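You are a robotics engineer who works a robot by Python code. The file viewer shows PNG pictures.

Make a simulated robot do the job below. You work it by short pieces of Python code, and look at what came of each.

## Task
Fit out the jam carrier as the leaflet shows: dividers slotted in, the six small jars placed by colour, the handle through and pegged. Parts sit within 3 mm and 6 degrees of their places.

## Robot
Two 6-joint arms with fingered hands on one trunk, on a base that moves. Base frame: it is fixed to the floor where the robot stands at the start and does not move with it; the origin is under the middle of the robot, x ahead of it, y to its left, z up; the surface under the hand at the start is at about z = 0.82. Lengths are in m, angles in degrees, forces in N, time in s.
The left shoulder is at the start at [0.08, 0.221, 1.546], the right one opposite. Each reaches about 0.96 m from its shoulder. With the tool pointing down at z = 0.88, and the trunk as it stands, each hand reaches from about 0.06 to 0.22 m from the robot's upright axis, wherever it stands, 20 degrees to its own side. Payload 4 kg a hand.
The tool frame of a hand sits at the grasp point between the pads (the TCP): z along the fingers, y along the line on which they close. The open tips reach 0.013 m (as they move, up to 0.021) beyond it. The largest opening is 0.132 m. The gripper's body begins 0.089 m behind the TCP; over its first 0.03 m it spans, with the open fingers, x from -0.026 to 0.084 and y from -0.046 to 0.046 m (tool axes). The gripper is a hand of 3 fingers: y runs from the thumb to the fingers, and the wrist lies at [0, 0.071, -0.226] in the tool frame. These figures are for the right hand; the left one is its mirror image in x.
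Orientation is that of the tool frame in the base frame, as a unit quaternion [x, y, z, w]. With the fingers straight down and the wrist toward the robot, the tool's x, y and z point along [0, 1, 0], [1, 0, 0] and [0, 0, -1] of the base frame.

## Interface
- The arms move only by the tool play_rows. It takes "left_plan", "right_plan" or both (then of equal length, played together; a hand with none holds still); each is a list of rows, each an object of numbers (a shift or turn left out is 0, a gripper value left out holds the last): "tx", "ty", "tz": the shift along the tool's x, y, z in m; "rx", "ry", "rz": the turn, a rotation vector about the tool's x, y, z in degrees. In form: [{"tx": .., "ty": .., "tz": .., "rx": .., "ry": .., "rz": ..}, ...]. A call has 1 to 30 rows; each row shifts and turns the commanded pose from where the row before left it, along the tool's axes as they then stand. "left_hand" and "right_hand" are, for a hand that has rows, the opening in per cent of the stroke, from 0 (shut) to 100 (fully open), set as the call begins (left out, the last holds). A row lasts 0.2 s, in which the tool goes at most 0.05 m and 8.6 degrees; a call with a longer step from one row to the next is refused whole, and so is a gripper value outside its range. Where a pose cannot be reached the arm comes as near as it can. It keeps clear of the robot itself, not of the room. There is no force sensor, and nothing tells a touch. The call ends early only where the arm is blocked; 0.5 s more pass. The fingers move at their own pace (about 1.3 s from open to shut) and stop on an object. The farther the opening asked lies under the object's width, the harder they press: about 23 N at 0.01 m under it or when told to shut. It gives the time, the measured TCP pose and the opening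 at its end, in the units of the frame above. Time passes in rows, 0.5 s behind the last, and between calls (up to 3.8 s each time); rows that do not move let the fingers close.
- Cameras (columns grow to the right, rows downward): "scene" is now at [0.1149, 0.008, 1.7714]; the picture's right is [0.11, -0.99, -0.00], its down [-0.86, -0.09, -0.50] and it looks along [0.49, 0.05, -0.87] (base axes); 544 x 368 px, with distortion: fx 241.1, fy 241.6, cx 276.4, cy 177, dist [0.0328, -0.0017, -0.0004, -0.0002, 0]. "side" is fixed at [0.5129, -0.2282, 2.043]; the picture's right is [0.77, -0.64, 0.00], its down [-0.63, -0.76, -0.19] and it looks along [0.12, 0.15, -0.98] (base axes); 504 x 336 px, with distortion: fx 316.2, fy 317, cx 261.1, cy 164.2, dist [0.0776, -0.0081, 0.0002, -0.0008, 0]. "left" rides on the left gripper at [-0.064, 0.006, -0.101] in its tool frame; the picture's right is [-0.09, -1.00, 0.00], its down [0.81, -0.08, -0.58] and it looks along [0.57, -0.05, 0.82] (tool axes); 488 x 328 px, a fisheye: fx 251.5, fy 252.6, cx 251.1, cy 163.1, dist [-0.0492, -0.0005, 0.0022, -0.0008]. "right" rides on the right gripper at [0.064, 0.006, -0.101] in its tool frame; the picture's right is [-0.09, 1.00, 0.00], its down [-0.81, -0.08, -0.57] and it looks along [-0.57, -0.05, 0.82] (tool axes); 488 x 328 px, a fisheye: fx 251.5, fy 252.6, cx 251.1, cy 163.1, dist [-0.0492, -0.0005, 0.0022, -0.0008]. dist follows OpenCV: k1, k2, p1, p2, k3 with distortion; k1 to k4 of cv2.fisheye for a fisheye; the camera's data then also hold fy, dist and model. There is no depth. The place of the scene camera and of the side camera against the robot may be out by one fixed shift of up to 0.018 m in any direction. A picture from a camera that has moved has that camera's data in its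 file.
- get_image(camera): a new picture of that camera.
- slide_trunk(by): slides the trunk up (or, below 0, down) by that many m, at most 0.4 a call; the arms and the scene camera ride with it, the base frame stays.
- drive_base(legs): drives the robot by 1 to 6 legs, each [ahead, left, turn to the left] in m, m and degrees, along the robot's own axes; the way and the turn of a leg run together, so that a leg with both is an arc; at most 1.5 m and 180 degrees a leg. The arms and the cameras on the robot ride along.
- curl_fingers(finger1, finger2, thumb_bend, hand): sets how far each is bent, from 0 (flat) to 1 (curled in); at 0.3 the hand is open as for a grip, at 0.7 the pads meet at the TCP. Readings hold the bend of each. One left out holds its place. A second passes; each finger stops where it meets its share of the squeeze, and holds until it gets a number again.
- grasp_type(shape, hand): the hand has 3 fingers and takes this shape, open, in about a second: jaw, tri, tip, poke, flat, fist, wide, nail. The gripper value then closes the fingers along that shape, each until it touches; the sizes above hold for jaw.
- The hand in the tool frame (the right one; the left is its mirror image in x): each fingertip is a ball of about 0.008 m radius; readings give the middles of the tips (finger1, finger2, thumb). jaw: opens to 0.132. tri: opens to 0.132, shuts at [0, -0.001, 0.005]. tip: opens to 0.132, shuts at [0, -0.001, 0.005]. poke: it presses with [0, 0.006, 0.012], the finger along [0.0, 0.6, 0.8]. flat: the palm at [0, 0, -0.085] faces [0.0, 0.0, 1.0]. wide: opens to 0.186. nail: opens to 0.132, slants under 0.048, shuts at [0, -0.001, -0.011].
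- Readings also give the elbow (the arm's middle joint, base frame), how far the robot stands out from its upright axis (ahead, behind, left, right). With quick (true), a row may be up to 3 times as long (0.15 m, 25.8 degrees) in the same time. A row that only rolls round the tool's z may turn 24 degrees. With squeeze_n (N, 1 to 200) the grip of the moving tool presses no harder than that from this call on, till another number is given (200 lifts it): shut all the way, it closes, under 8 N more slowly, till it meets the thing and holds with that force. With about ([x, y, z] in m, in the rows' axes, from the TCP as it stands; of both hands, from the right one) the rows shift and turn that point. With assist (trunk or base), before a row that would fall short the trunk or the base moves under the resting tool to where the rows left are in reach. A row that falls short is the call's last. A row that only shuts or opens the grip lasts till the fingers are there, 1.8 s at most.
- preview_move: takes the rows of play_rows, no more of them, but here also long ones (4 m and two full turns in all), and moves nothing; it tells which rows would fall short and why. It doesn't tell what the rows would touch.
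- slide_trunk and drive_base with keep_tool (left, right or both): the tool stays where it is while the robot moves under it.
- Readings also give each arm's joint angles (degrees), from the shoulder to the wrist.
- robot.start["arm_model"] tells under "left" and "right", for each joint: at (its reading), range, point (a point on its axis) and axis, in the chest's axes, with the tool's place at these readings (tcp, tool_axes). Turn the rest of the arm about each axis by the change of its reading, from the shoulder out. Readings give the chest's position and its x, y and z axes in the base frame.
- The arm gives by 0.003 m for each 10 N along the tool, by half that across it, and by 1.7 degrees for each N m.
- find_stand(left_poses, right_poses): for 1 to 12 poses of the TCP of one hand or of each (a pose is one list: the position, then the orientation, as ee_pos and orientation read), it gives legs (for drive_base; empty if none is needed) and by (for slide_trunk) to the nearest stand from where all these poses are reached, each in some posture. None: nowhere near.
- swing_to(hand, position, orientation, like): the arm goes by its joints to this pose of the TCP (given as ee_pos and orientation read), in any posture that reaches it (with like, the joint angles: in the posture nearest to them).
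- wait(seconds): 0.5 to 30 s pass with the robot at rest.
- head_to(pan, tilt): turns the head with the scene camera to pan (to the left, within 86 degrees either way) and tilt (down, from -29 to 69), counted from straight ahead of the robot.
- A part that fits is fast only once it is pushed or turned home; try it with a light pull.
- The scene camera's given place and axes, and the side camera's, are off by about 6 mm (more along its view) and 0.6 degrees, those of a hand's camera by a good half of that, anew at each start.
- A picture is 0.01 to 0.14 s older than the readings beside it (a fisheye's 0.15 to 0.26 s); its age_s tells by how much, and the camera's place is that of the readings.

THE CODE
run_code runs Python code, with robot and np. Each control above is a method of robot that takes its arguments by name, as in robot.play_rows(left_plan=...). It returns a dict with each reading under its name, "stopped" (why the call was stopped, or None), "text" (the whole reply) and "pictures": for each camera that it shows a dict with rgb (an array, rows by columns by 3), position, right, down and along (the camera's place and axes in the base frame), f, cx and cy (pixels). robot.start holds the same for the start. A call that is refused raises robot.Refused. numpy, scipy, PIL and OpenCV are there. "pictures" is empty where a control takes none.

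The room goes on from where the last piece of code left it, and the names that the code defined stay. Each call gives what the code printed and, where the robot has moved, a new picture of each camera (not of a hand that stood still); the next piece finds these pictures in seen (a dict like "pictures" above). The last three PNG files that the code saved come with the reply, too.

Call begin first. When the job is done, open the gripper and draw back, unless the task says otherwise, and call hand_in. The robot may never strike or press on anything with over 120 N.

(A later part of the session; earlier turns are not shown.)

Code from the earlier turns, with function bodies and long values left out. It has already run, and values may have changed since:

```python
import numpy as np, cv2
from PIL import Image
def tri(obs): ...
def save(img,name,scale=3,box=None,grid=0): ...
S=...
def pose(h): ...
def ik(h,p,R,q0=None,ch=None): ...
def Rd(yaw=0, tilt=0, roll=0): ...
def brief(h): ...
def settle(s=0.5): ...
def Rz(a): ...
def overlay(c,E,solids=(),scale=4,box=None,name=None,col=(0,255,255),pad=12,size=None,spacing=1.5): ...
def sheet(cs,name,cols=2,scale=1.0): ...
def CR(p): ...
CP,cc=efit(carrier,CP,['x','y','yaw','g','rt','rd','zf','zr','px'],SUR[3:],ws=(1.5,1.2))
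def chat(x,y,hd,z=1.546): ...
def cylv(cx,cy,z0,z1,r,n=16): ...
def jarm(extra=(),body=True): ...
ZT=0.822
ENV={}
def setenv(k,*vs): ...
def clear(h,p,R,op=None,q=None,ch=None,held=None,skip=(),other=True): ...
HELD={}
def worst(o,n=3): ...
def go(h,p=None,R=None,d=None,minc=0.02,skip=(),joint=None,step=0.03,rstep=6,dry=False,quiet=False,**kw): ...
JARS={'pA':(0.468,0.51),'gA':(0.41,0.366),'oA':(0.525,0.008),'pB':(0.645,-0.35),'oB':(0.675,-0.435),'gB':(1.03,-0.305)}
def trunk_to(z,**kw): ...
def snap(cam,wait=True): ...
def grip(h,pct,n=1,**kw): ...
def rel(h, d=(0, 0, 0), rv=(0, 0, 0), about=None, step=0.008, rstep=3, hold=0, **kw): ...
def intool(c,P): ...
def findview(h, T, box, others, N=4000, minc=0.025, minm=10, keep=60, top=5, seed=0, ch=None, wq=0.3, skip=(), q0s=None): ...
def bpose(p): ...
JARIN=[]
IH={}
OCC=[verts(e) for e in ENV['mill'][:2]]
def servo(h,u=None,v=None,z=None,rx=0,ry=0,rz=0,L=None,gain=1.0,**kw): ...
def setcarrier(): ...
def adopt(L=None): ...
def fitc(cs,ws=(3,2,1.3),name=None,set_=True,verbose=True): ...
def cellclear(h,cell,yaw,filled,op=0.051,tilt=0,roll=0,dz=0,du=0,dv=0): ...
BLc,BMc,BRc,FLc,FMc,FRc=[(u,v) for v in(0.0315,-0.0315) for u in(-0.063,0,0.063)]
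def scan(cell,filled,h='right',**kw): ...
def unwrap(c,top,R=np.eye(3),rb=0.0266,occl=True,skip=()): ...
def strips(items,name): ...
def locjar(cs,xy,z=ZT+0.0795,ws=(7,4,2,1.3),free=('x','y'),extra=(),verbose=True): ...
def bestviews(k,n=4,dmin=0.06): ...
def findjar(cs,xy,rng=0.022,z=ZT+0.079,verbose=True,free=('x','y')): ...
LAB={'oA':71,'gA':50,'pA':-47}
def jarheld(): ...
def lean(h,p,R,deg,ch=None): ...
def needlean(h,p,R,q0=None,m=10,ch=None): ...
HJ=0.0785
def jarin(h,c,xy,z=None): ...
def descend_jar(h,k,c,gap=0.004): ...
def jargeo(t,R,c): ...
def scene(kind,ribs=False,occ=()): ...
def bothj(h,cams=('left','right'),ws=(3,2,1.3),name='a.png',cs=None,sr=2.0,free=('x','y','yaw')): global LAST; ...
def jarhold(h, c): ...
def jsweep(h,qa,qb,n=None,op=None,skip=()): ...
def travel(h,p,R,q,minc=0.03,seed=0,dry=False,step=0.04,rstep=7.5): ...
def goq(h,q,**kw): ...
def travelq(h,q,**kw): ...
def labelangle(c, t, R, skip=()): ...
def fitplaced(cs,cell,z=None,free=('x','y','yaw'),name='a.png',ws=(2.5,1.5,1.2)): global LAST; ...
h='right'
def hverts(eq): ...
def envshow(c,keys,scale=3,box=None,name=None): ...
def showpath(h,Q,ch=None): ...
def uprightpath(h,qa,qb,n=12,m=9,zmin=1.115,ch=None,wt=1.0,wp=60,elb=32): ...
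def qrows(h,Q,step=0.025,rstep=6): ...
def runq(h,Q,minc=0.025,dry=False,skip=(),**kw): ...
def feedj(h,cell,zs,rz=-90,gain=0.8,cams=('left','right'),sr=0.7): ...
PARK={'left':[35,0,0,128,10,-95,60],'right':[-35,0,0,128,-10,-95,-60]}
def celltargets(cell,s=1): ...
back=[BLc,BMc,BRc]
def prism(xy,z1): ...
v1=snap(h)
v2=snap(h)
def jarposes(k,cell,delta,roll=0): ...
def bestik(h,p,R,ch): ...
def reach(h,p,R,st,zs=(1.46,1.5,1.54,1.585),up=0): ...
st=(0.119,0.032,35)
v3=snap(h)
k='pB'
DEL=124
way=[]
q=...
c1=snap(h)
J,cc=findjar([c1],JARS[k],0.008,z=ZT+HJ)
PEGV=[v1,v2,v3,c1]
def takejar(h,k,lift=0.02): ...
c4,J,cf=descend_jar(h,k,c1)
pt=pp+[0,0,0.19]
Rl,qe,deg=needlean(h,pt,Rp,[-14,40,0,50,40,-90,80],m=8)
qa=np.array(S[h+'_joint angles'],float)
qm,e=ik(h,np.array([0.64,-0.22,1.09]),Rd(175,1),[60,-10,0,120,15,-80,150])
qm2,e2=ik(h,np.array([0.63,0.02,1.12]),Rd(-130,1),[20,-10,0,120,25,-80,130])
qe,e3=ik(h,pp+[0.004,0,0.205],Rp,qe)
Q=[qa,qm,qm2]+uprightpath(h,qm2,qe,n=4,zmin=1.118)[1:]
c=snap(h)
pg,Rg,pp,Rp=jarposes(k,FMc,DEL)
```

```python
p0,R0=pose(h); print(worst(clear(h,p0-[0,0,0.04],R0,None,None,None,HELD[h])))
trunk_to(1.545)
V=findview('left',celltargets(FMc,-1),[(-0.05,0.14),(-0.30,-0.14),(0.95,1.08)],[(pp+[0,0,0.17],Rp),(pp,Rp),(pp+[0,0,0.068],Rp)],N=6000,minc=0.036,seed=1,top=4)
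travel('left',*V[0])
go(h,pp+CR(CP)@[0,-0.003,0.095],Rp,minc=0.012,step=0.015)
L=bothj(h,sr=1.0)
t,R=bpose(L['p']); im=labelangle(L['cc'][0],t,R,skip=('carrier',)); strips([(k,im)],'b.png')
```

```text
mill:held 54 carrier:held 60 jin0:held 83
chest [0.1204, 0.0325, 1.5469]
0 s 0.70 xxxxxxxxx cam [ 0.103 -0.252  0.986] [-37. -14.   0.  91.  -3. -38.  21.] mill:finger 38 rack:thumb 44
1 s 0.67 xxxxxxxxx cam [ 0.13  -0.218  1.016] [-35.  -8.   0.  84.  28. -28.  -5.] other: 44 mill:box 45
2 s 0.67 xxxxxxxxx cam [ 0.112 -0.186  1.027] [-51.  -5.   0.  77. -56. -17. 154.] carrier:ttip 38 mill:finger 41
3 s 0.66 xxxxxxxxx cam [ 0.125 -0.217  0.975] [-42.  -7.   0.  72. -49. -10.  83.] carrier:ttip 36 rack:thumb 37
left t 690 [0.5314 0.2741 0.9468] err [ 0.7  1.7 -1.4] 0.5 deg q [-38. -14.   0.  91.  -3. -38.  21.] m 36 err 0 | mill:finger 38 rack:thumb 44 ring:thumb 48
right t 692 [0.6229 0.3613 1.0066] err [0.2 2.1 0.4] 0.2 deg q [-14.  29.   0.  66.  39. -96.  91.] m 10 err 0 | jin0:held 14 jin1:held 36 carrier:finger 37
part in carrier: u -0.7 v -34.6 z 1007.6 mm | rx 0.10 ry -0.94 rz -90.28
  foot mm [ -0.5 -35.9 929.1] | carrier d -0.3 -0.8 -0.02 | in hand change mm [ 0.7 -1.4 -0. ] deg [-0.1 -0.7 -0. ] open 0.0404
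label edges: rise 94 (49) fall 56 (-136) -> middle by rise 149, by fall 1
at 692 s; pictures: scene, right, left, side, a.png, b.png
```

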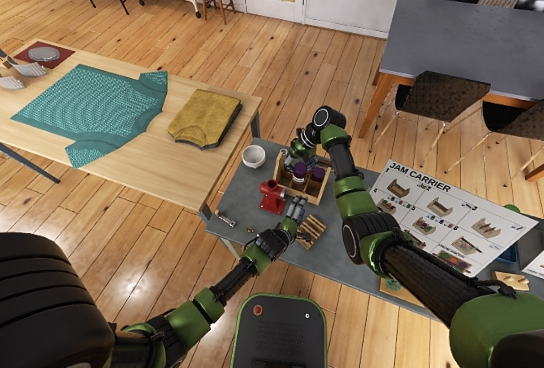

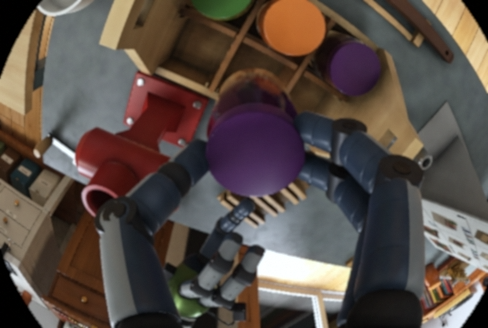

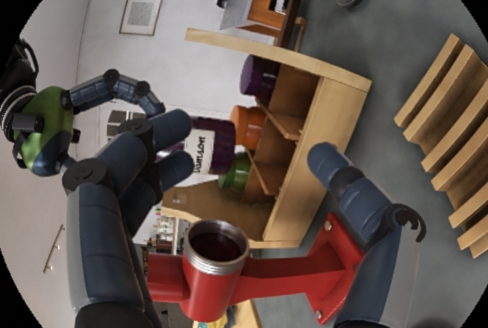

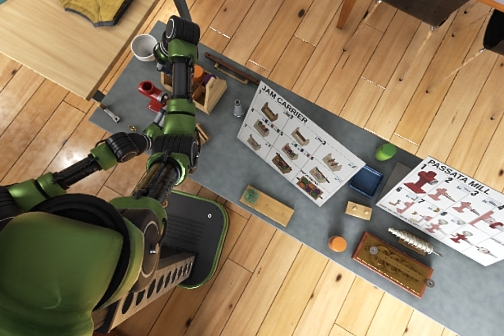

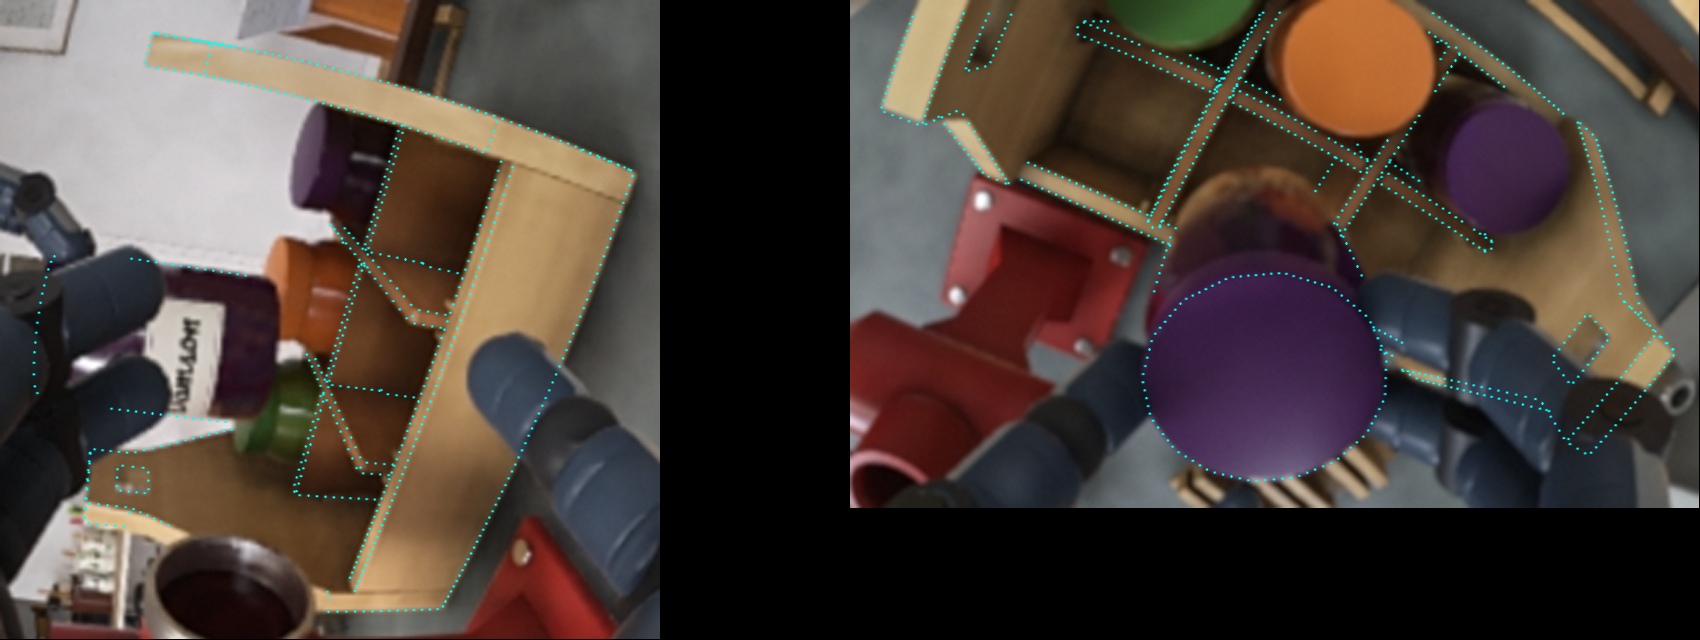

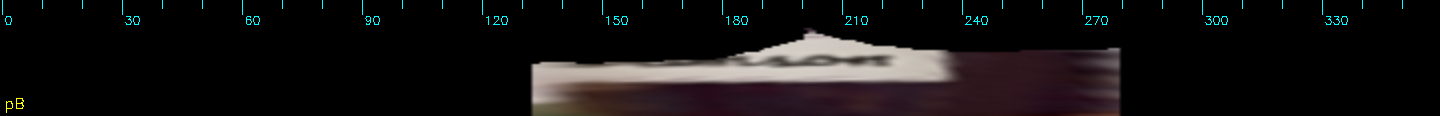

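```python
adopt(); IH[h]=(L['ih'][0],IH[h][1])
servo(h,0,-0.032,0.975,rx=0,ry=0,rz=-90,step=0.008)
L=bothj(h,sr=0.8)
if feedj(h,FMc,[0.969],gain=0.9): pass
```

```text
-> move mm (u,v,z) [  0.7   2.6 -32.6] rot [0.94 0.1  0.28]
part in carrier: u 0.6 v -31.6 z 975.6 mm | rx -0.05 ry 0.68 rz -89.77
  foot mm [  0.5 -30.6 897.1] | carrier d -0.2 0.1 0.11 | in hand change mm [ 0.5  0.  -0.6] deg [-0.2 -0.1 -0. ] open 0.0404
  -> move mm (u,v,z) [-0.5 -0.4 -6.6] rot [-0.    0.   -0.23]
part in carrier: u -0.7 v -32.0 z 968.7 mm | rx 0.03 ry 0.50 rz -90.23
  foot mm [ -0.6 -31.4 890.2] | carrier d -0.4 -0.1 0.02 | in hand change mm [ 0.1 -0.1  0.1] deg [-0.2 -0.2 -0. ] open 0.0404
at 696 s; pictures: scene, right, side, a.png
```

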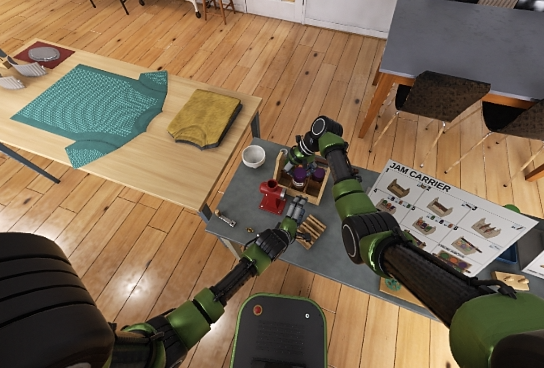

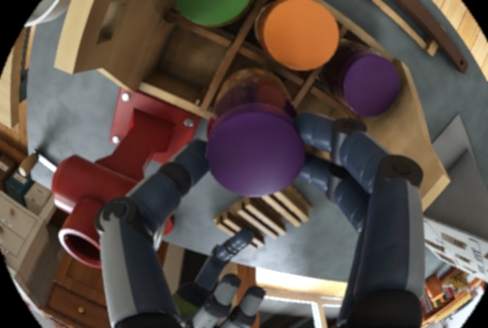

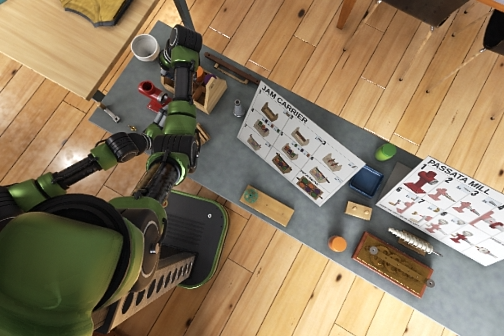

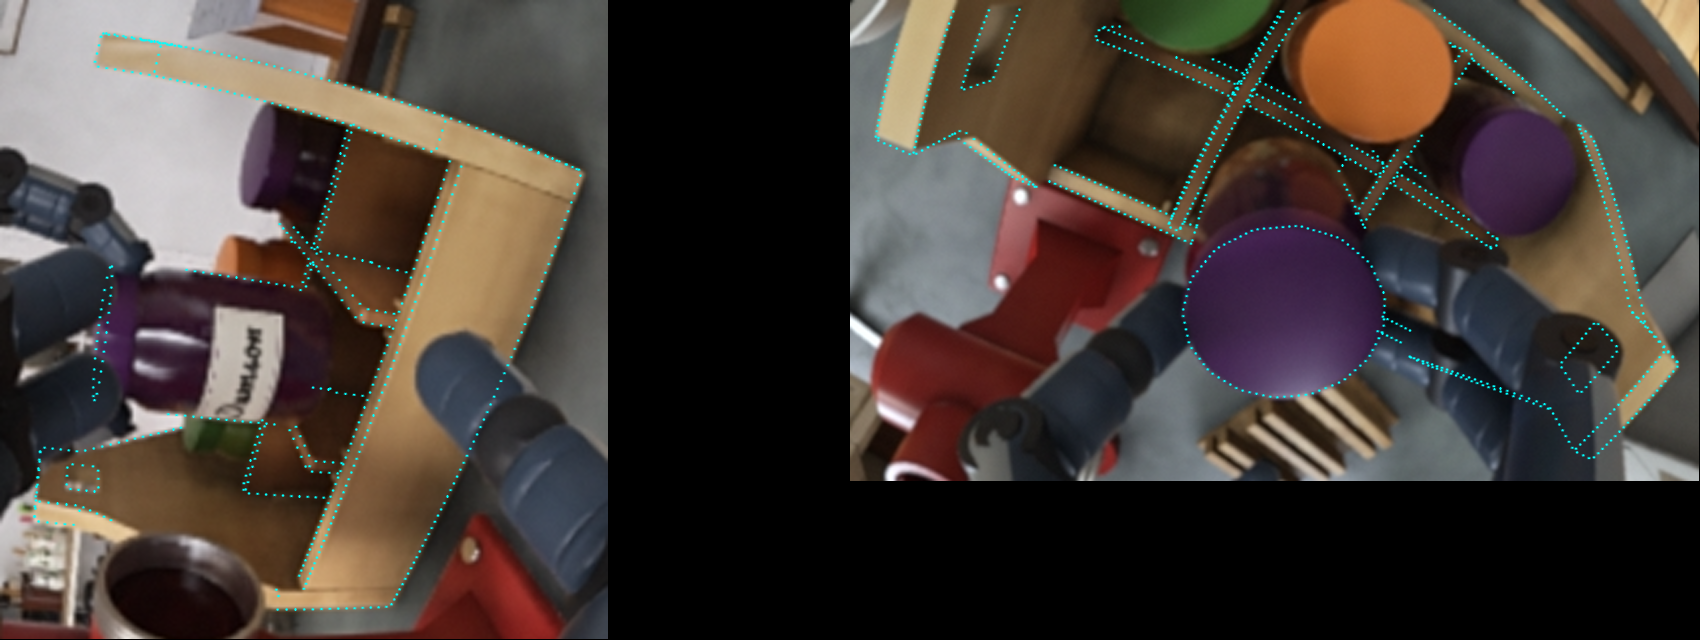

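```python
feedj(h,FMc,[0.958,0.945,0.93,0.915]); print(worst(clear(h,*pose(h),op=0.054)))
```

```text
-> move mm (u,v,z) [  0.5   0.1 -10.7] rot [0.   0.   0.23]
part in carrier: u -0.7 v -31.5 z 958.9 mm | rx -0.48 ry 0.73 rz -90.24
  foot mm [ -1.3 -30.5 880.4] | carrier d -1.0 0.7 0.00 | in hand change mm [ 0.5  0.3 -0.5] deg [0.1 0.3 0. ] open 0.0404
  -> move mm (u,v,z) [  0.8  -0.5 -13.9] rot [ 0.   -0.    0.24]
part in carrier: u 1.1 v -32.8 z 945.8 mm | rx -0.51 ry 1.18 rz -89.73
  foot mm [  0.4 -31.2 867.3] | carrier d -0.2 0.1 -0.00 | in hand change mm [ 0.7  0.3 -0.9] deg [-0.1  0.7  0. ] open 0.0404
  -> move mm (u,v,z) [ -0.5   0.3 -15.8] rot [ 0.   -0.   -0.27]
part in carrier: u 0.3 v -31.7 z 929.8 mm | rx -0.52 ry 0.61 rz -89.72
  foot mm [ -0.4 -30.8 851.3] | carrier d 0.0 -0.2 0.01 | in hand change mm [ 0.5  0.3 -0.6] deg [ 0.2  0.2 -0. ] open 0.0404
  -> move mm (u,v,z) [  0.1  -0.3 -14.8] rot [ 0.    0.   -0.28]
part in carrier: u 0.1 v -32.3 z 914.7 mm | rx -0.34 ry 0.72 rz -90.22
  foot mm [ -0.3 -31.3 836.2] | carrier d -0.3 -0.0 0.02 | in hand change mm [ 0.7  0.3 -0.8] deg [ 0.   0.3 -0. ] open 0.0404
jin1:finger 6 jin0:ftip 6 in2:ttip 12
at 702 s; pictures: scene, right, side, a.png
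```

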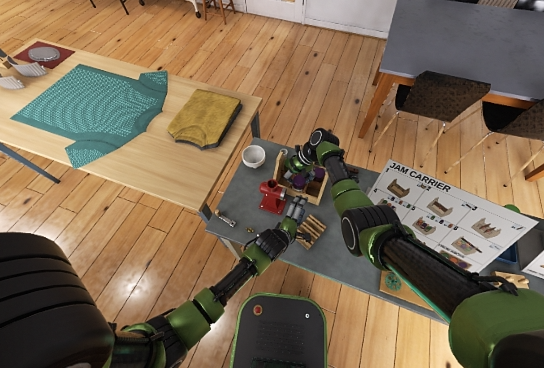

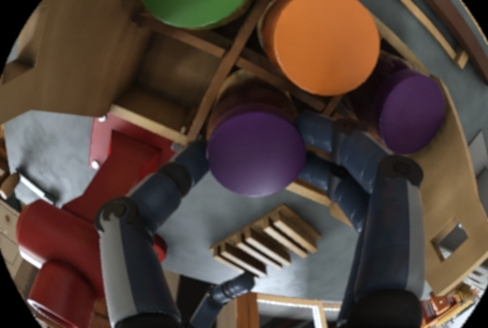

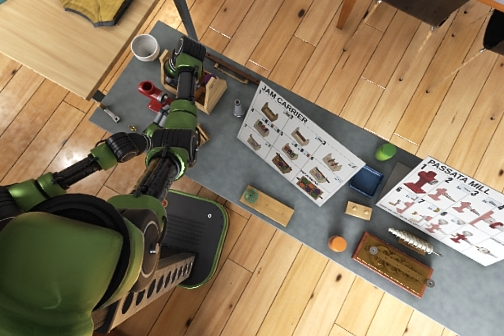

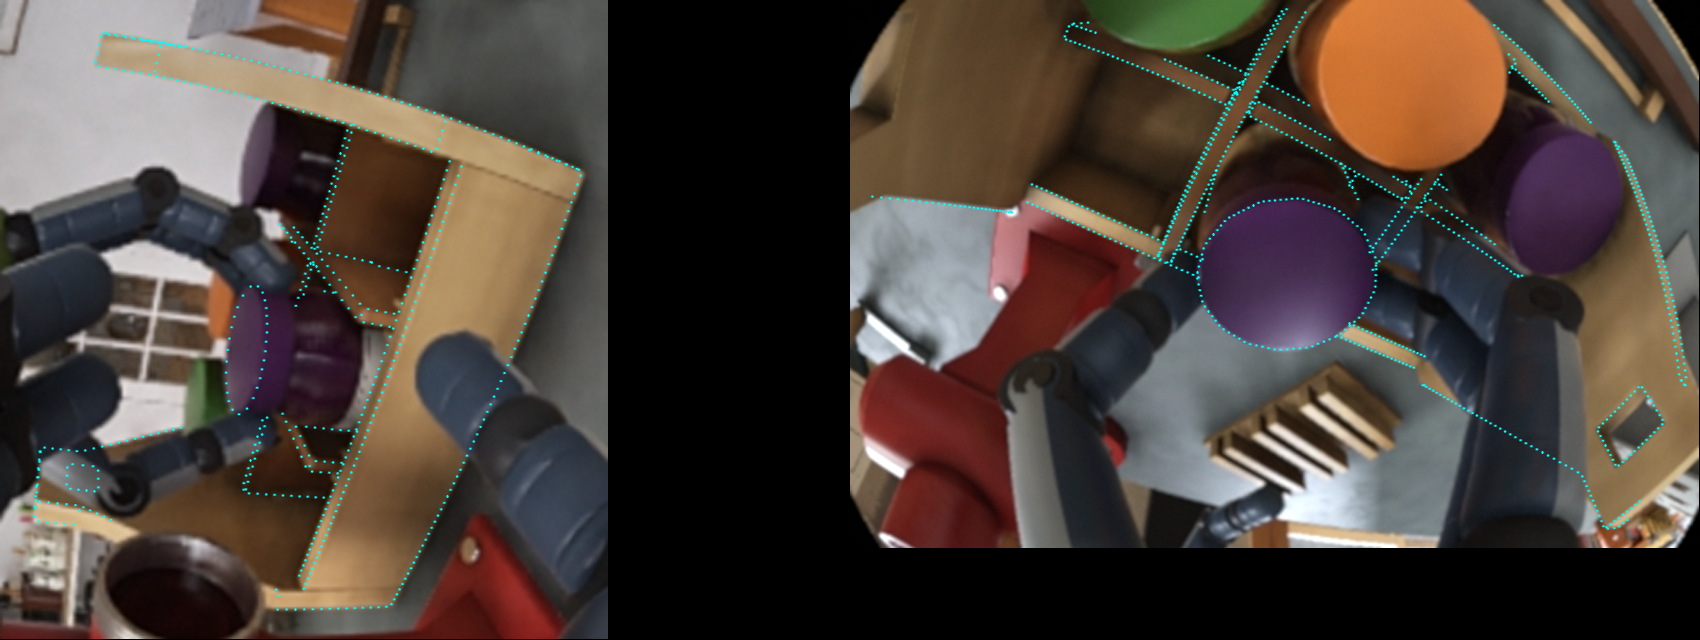

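```python
rel(h,[0,0,-0.0022],step=0.002)
L=bothj(h,ws=(2,1.3),sr=0.7,name=None)
grip(h,38,3); HELD.pop(h); print(S[h+'_opening'])
cr=[snap('right'),snap('left',False)]
sheet([save(cr[0],None,4,(150,60,370,230)),save(cr[1],None,4,(130,60,350,230))],'b.png')
fitplaced(cr[::-1],FMc,name=None)
```

```text
part in carrier: u -0.3 v -32.0 z 913.0 mm | rx -0.51 ry 1.04 rz -90.21
  foot mm [ -1.  -30.5 834.6] | carrier d -0.6 0.0 -0.02 | in hand change mm [ 0.9  0.4 -1.2] deg [-0.1  0.6  0. ] open 0.0404
0.0494
jar top in carrier mm [  0.5 -31.4 913.3] off [0.5 0.1] | carrier 0.6551 0.3689 18.53
at 705 s; pictures: scene, right, side, b.png
```

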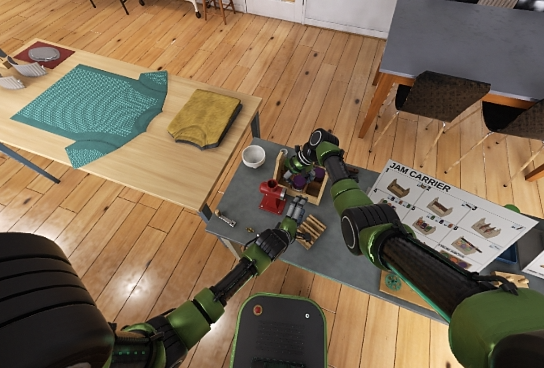

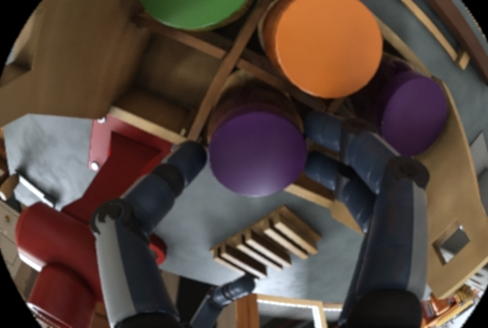

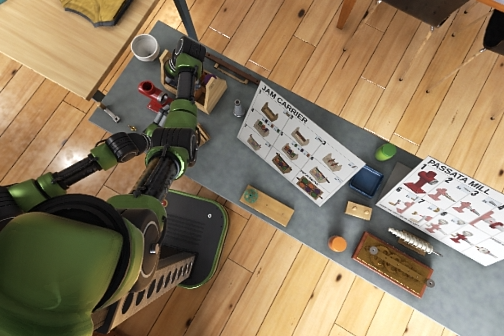

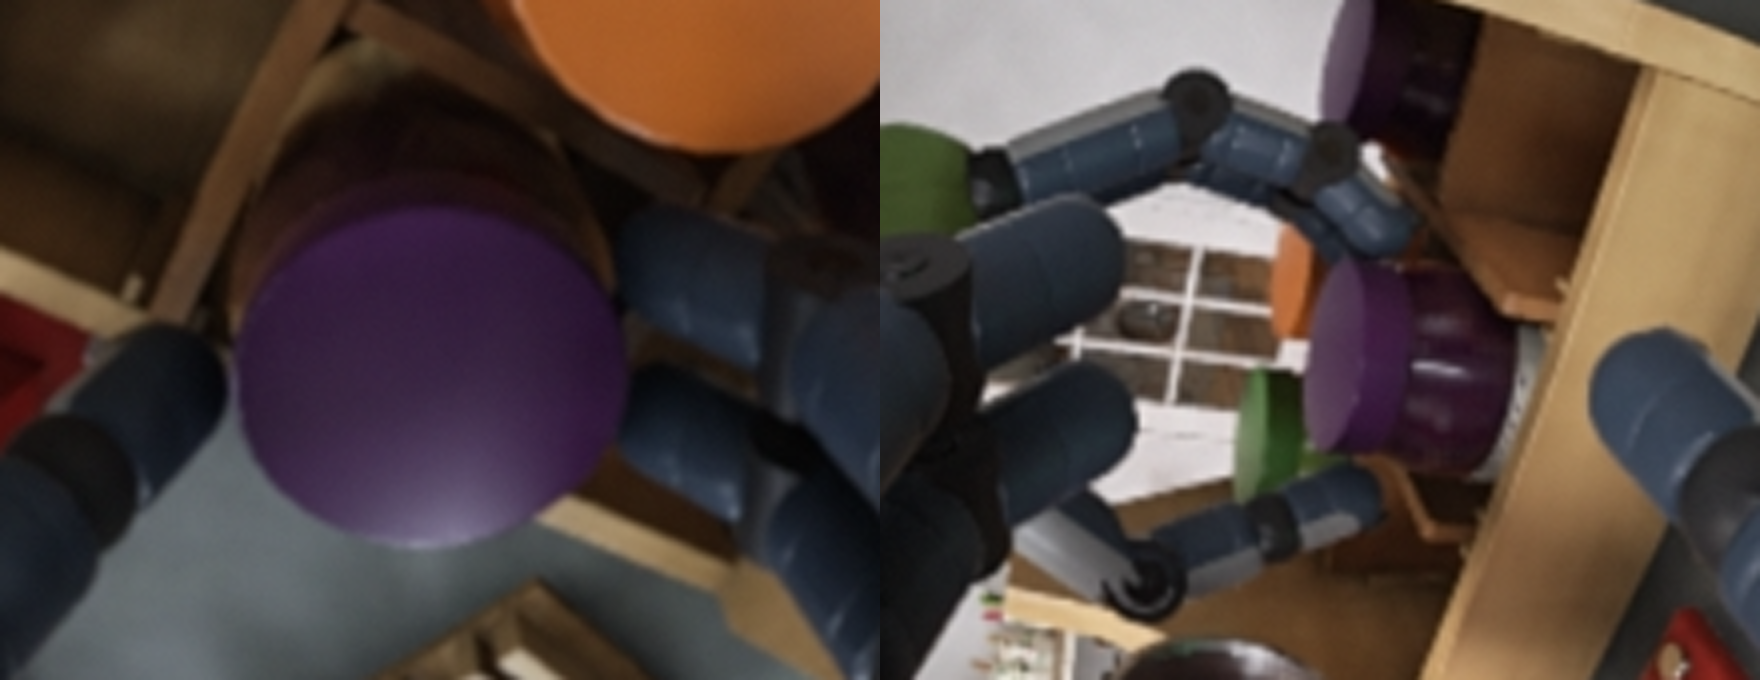

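```python
grip(h,43,2)
rel(h,[0,0,0.025],step=0.006)
go(h,d=[0,0,0.09],minc=0.004,step=0.02)
settle(); cs=[snap('left',False),snap('right',False)]
fitplaced(cs,FMc); adopt(); JARIN.append(FMc); setcarrier()
go(h,d=[0,0,0.05],minc=0.01)
travelq('left',PARK['left'])
k='oB'
for d,roll in ((21,-6),):
    pg,Rg,pp,Rp=jarposes(k,FLc,d,roll); print(worst(cellclear(h,FLc,180+d,back+[FMc],op=0.0494,roll=roll,dz=0.002),5))
    for z in (1.52,1.54,1.56,1.585):
        ch=chat(*st,z); q,e=ik(h,pg,Rg,[79,35,0,39,14,-105,32],ch); q2,e2=ik(h,pp,Rp,[-25,30,0,41,-15,-34,-146],ch); print(z,q.round(0),round(e,1),worst(clear(h,pg,Rg,0.082,q,ch)),q2.round(0),round(e2,1))
```

```text
right t 708 [0.6249 0.3597 1.0258] err [ 1.6 -0.8  0.1] 0.0 deg q [-14.  29.   0.  70.  39. -98.  92.] m 17 err 0 | jin0:ftip 12 jin1:ftip 17 mill:thumb 28
jar top in carrier mm [ -0.7 -31.  913.3] off [-0.7  0.5] | carrier 0.6552 0.3695 18.57
right t 710 [0.6235 0.3591 1.0757] err [-1.3 -0.6  0. ] 0.0 deg q [ -14.   30.    0.   76.   40. -104.   97.] m 11 err 0 | carrier:finger 39 mill:ttip 43 other:ttip/finger 96
left t 715 [0.1878 0.7338 1.1865] err [ 1.8 -0.1 -0.1] 0.2 deg q [ 35.   0.   0. 128.  10. -95.  60.] m 19 err 0 | other:ftip/box 33 mill:thumb 72 carrier:ttip 96
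jar0:ttip -0 carrier:thumb 3 mill:finger 9 in2:ftip 12 in0:ttip 15
1.52 [  79.   33.    0.   45.   15. -115.   33.] 2.6 gearbox:finger 11 oB:ftip 15 table:ftip 64 [ -26.   25.    0.   61.  -12.  -48. -152.] 0.0
1.54 [  79.   35.    0.   39.   14. -111.   32.] 0.0 gearbox:finger 11 oB:ftip 15 table:ftip 64 [ -26.   26.    0.   56.  -12.  -44. -151.] 0.0
1.56 [  79.   38.    0.   29.   14. -105.   30.] 0.0 gearbox:finger 11 oB:ftip 15 table:ftip 64 [ -26.   28.    0.   50.  -13.  -40. -149.] 0.0
1.585 [ 79.  45.   0.  12.  13. -93.  27.] 5.0 gearbox:finger 11 oB:ftip 15 table:ftip 64 [ -26.   30.    0.   41.  -16.  -34. -147.] 0.0
at 715 s; pictures: scene, right, left, side, a.png
```

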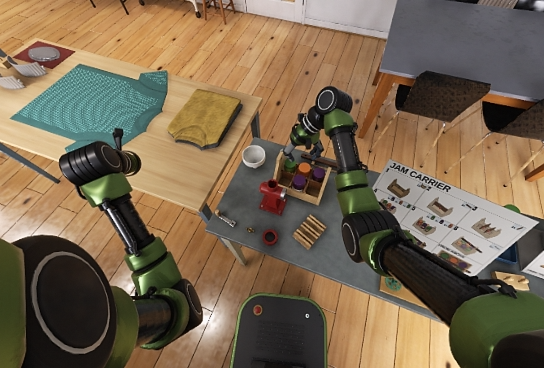

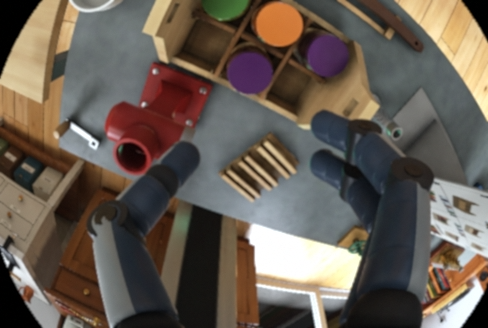

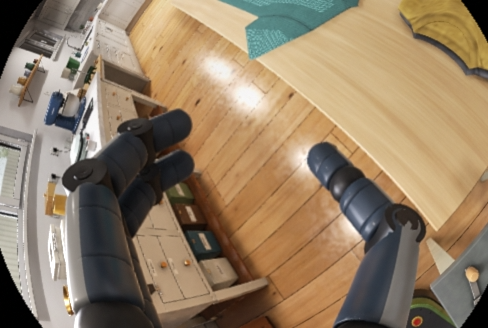

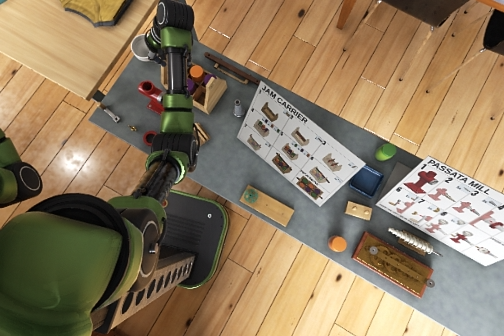

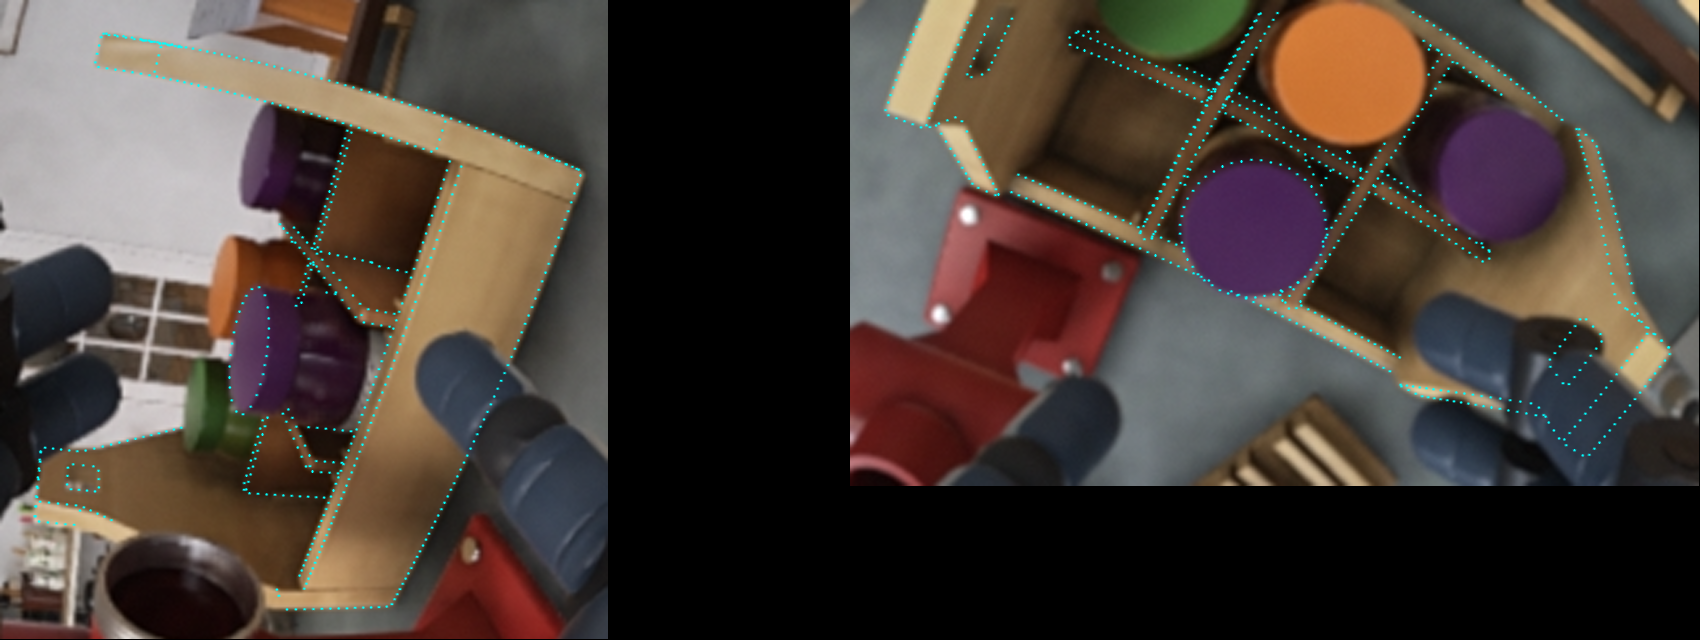

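```python
setenv('gearbox',prism([(0.80,-0.48),(0.895,-0.73),(0.79,-0.77),(0.69,-0.52)],0.86),prism([(0.79,-0.51),(0.87,-0.75),(0.80,-0.76),(0.725,-0.53)],0.95))
trunk_to(1.562); grip(h,62)
DEL,ROLL=22,-6
pg,Rg,pp,Rp=jarposes(k,FLc,DEL,ROLL)
way=[]; q=np.array([79,38,0,29,14,-105,30.])
for dz in (0,0.012,0.03,0.06,0.10,0.15):
    Rl,q,deg=needlean(h,pg+[0,0,dz],Rg,q,m=7); print(dz,deg,q.round(0),worst(clear(h,pg+[0,0,dz],Rl,0.082,q))); way.insert(0,(pg+[0,0,dz],Rl,q))
travel(h,*way[0],dry=True)
travel(h,*way[0])
go(h,*way[1][:2],joint=way[1][2],step=0.02); go(h,*way[2][:2],joint=way[2][2],step=0.015)
c1=snap(h); J,cc=findjar([c1],JARS[k],0.008,z=ZT+HJ); JARS[k]=(J['x'],J['y']); PEGV.append(c1)
a=overlay(cc[0],*jarm()(J,cc[0]),scale=3,box=(0,0,488,328),name='a.png',spacing=3)
```

```text
chest [0.12, 0.0317, 1.5599]
0 0 [  79.   38.    0.   30.   13. -105.   29.] oB:ftip 15 gearbox:ftip 26 table:ftip 64
0.012 12 [  79.   23.    0.   59.   14. -107.   30.] oB:ttip 14 gearbox:finger 35 table:ttip 68
0.03 18 [  79.   18.    0.   70.   14. -107.   30.] oB:ttip 13 gearbox:finger 37 table:ttip 81
0.06 24 [  79.   13.    0.   82.   14. -108.   30.] oB:ttip 29 gearbox:finger 40 pegblock:thumb 93
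0.1 33 [  79.    8.    0.   94.   14. -106.   29.] gearbox:ftip 59 oB:ttip 63 pegblock:thumb 96
0.15 39 [  80.    5.    0.  104.   14. -108.   29.] oB:ttip 110 gearbox:ftip 112 pegblock:ttip 125
route [array([ -14.,   23.,    0.,   97.,   42., -103.,   97.]), array([ 80.,  -4.,   0., 131.,  15., -95.,  26.])]
right t 725 [ 0.6701 -0.4406  1.0467] err [ 0.1  0.9 -2.8] 0.3 deg q [  79.    5.    0.  105.   14. -108.   30.] m 7 err 0 | oB:ttip 110 gearbox:ftip 112 pegblock:ttip 125
right t 726 [ 0.6714 -0.4407  1.0018] err [1.4 0.8 2.3] 0.3 deg q [  79.    7.    0.   95.   14. -106.   29.] m 8 err 0 | gearbox:ftip 59 oB:ttip 63 pegblock:thumb 96
right t 727 [ 0.6706 -0.442   0.9587] err [ 0.6 -0.5 -0.8] 0.2 deg q [  79.   13.    0.   82.   14. -108.   30.] m 7 err 0 | oB:ttip 29 gearbox:finger 40 pegblock:thumb 93
n 50 med px 0.37 x=0.6695(0.0002) y=-0.4415(0.0002)
at 728 s; pictures: scene, right, left, side, a.png
```

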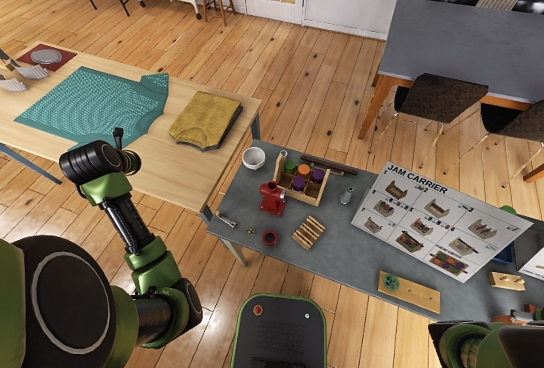

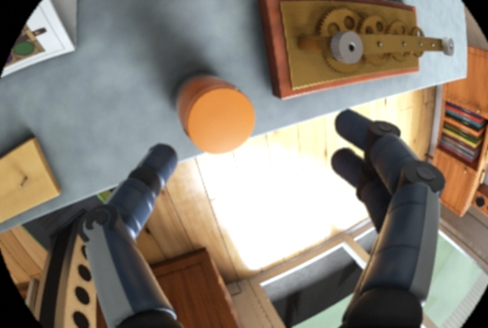

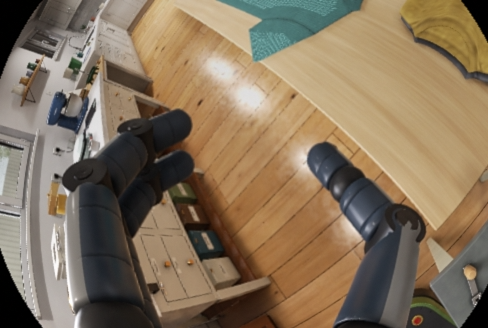

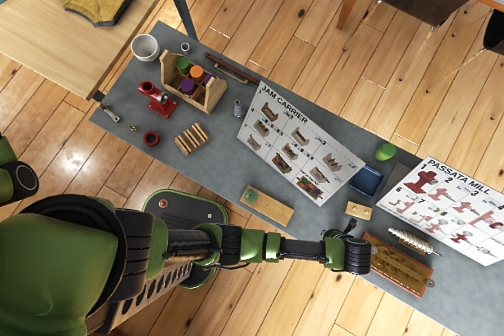

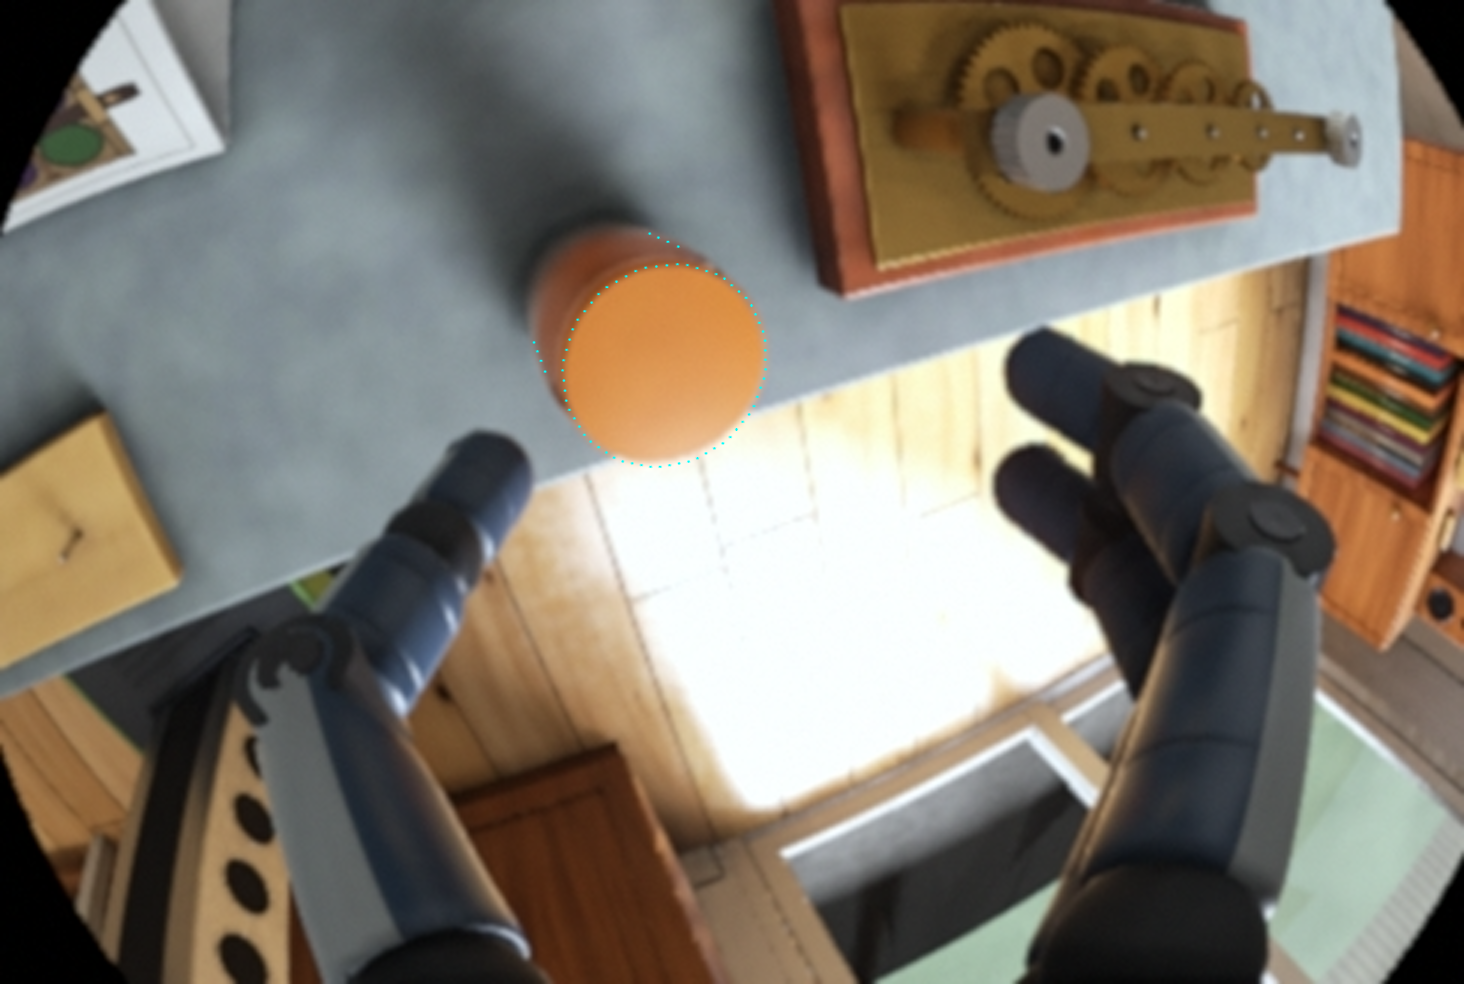

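```python
print(tri([(c1,(351.5,47.5)),(v2,(196.3,267.5)),(v3,(303.5,122.5))]))
setenv(k,cylv(*JARS[k],ZT,ZT+HJ,0.027)); pg,Rg,pp,Rp=jarposes(k,FLc,DEL,ROLL)
for dz,dg in ((0.03,18),(0.014,12),(0.005,4),(0.003,0)):
    Rl=lean(h,pg,Rg,dg); go(h,pg+[0,0,dz],Rl,joint=True,minc=0.008,step=0.008,rstep=2.5)
c3=snap(h); J,cf,P,dd=jarin(h,c3,JARS[k]); print(P,dd)
rel(h,dd,step=0.003)
c3=snap(h); J,cf,P,dd=jarin(h,c3,P[:2]); print(P,dd); JARS[k]=tuple(P[:2])
overlay(cf,*jarm()(J,cf),scale=3,box=(0,0,488,328),name='a.png',spacing=3); brief(h)
```

```text
(array([ 0.7436, -0.5243,  0.918 ]), [3.2323513095044407, 1.7661877090033984, 1.5610313739433341])
right t 729 [ 0.6684 -0.4419  0.9288] err [-0.8 -1.  -0.7] 0.4 deg q [  79.   17.    0.   71.   14. -107.   30.] m 7 err 0 | oB:ttip 11 gearbox:finger 38 table:ttip 82
right t 730 [ 0.6692 -0.4404  0.913 ] err [ 0.   0.5 -0.5] 0.4 deg q [  79.   22.    0.   61.   14. -108.   30.] m 7 err 0 | oB:ttip 12 gearbox:finger 36 table:ttip 70
right t 732 [ 0.6684 -0.4396  0.9047] err [-0.8  1.3  0.2] 0.2 deg q [  79.   31.    0.   45.   14. -109.   30.] m 6 err 0 | oB:ttip 14 gearbox:finger 34 table:ttip 66
right t 733 [ 0.6703 -0.44    0.9032] err [1.1 0.9 0.7] 0.1 deg q [  79.   36.    0.   34.   14. -107.   30.] m 6 err 0 | oB:ftip 13 gearbox:ftip 29 table:ttip 66
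[ 0.6696 -0.4416  0.9005] [-0.0019 -0.0007 -0.0032]
[ 0.6683 -0.4421  0.9005] [-0.0004  0.0004  0.0003]
t 734.8 right p [ 0.6687 -0.4419  0.8993] z [-0.093 -0.049 -0.994] yaw -72.0 open 0.081 q [79.5, 36.1, 0.0, 33.5, 13.3, -106.7, 29.3]
at 735 s; pictures: scene, right, side, a.png
```

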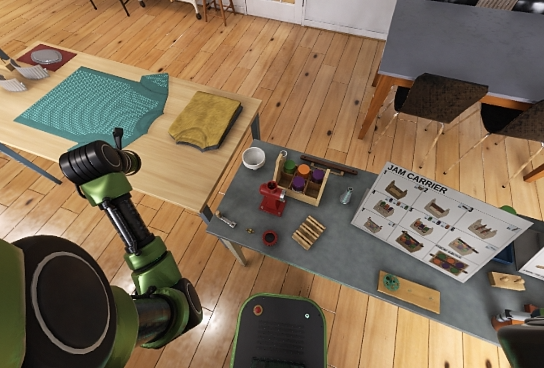

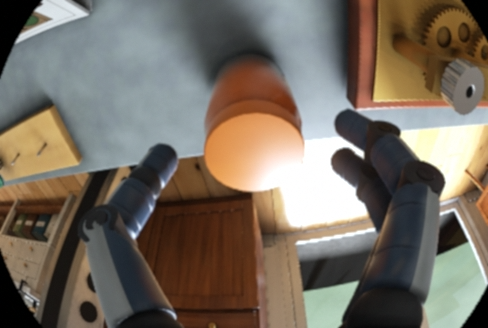

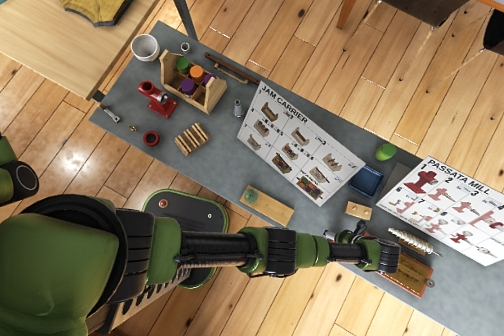

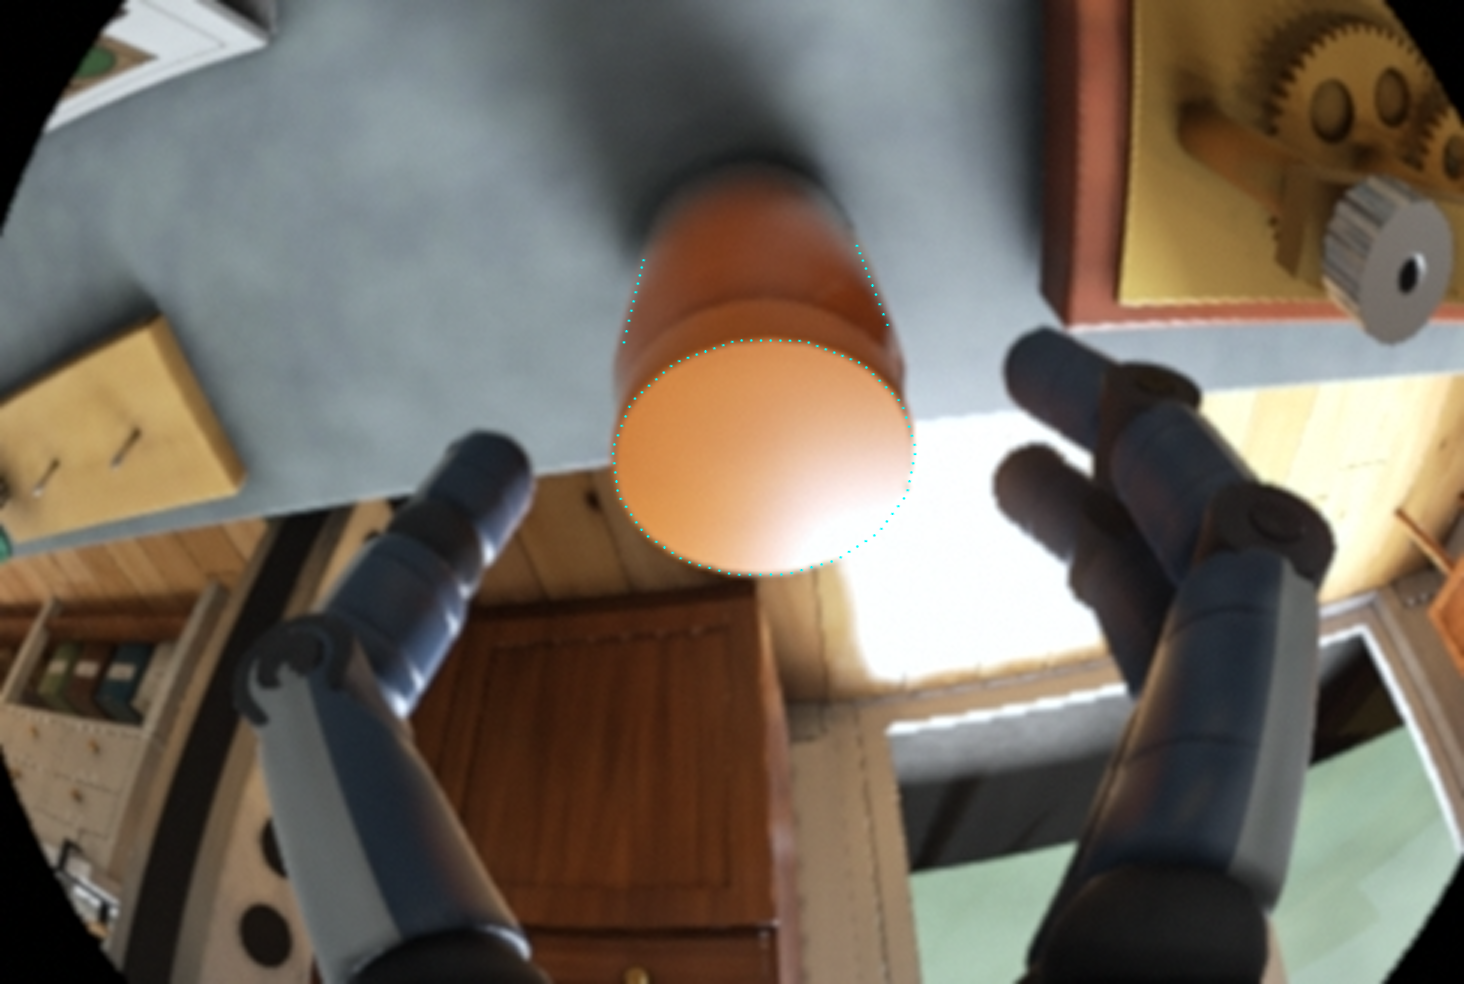

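```python
def jarheld2(h):
    t,R=IH[h]; P=[t-R[:,2]*z for z in(0.025,0.041,0.054)]; ring=[t+R@[0.0205*np.cos(a),0.0205*np.sin(a),-0.0735] for a in np.arange(12)*np.pi/6]
    return np.vstack([P,ring]),np.r_[[0.0265]*3,[0.006]*12]
c=takejar(h,k,lift=0.007); HELD[h]=jarheld2(h); brief(h)
Q=[]; q=np.array(S[h+'_joint angles'])
for d,dyaw in (((0,0.002,0.022),2),((-0.003,0.015,0.045),14),((-0.008,0.04,0.07),35),((-0.015,0.08,0.10),65),((-0.03,0.14,0.14),110),((-0.04,0.22,0.18),160)):
    Rl,q,deg=needlean(h,pg+d,Rz(dyaw)@Rg,q,m=7); Q.append(q)
qm2,e2=ik(h,np.array([0.63,0.02,1.11]),Rd(150,1,ROLL),[20,-10,0,120,-25,-80,-130]); Q.append(qm2)
qe,e=ik(h,pp+CR(CP)@[0.012,0,0.21],Rp,[-26,30,0,90,-12,-80,-155])
Q+=uprightpath(h,qm2,qe,n=4,zmin=1.125)[1:]
showpath(h,Q)
```

```text
[ 0.6689 -0.4433  0.9005] [ 0.0005 -0.001   0.0007] 0.0412
[ 0.0001  0.0018 -0.0017]
held: change mm [ 1.1  0.2 -1.6] deg [ 1.1  0.3 -0.1] open 0.0412
t 739.3 right p [ 0.6673 -0.4416  0.9061] z [-0.093 -0.049 -0.994] yaw -72.1 open 0.0412 q [79.7, 34.7, 0.0, 37.5, 13.4, -109.2, 29.7]
[  79.   17.    0.   70.   13. -106.   28.] [ 0.669 -0.439  0.921] tilt 17 g in tool [-0.04 -0.29  0.96] table:held 20 gearbox:held 37 leaflet:held 90
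[  76.   11.    0.   82.    6. -108.   19.] [ 0.666 -0.426  0.944] tilt 24 g in tool [-0.02 -0.41  0.91] table:held 43 gearbox:held 44 leaflet:held 82
[  71.    3.    0.   95.   -6. -107.    4.] [ 0.661 -0.401  0.969] tilt 32 g in tool [ 0.11 -0.51  0.85] gearbox:held 66 table:held 70 pegblock:held 71
[  63.   -3.    0.  105.  -23. -107.  -18.] [ 0.654 -0.361  0.999] tilt 34 g in tool [ 0.33 -0.45  0.83] pegblock:held 53 leaflet:held 79 gearboard:held 85
[  53.   -8.    0.  116.  -40. -107.  -60.] [ 0.639 -0.301  1.039] tilt 24 g in tool [ 0.38 -0.13  0.91] gearboard:held 94 leaflet:held 105 pegblock:held 113
[  44.   -9.    0.  126.  -39. -102. -108.] [ 0.629 -0.221  1.079] tilt 6 g in tool [ 0.1  -0.02  0.99] leaflet:held 133 gearboard:held 136 tray:held 157
[   6.   -9.    0.  131.  -30.  -95. -129.] [0.63 0.02 1.11] tilt 6 g in tool [ 0.1  -0.02  0.99] leaflet:held 113 cone:held 141 carrier:finger 166
[  -6.    2.    0.  123.  -32.  -97. -136.] [0.644 0.111 1.126] tilt 1 g in tool [ 0.02 -0.    1.  ] leaflet:held 98 carrier:held 112 cone:held 121
[ -15.   10.    0.  112.  -26.  -91. -144.] [0.645 0.217 1.125] tilt 1 g in tool [ 0.02 -0.    1.  ] carrier:held 58 leaflet:held 87 cone:held 121
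[ -21.   19.    0.  100.  -20.  -84. -152.] [0.633 0.317 1.125] tilt 1 g in tool [ 0.01 -0.    1.  ] carrier:held 58 mill:held 72 cone:held 122
[ -25.   26.    0.   88.   -8.  -75. -159.] [0.61  0.408 1.121] tilt 6 g in tool [ 0.1  -0.02  0.99] mill:held 50 carrier:held 54 jin0:held 130
at 739 s; pictures: scene, right, side, a.png
```

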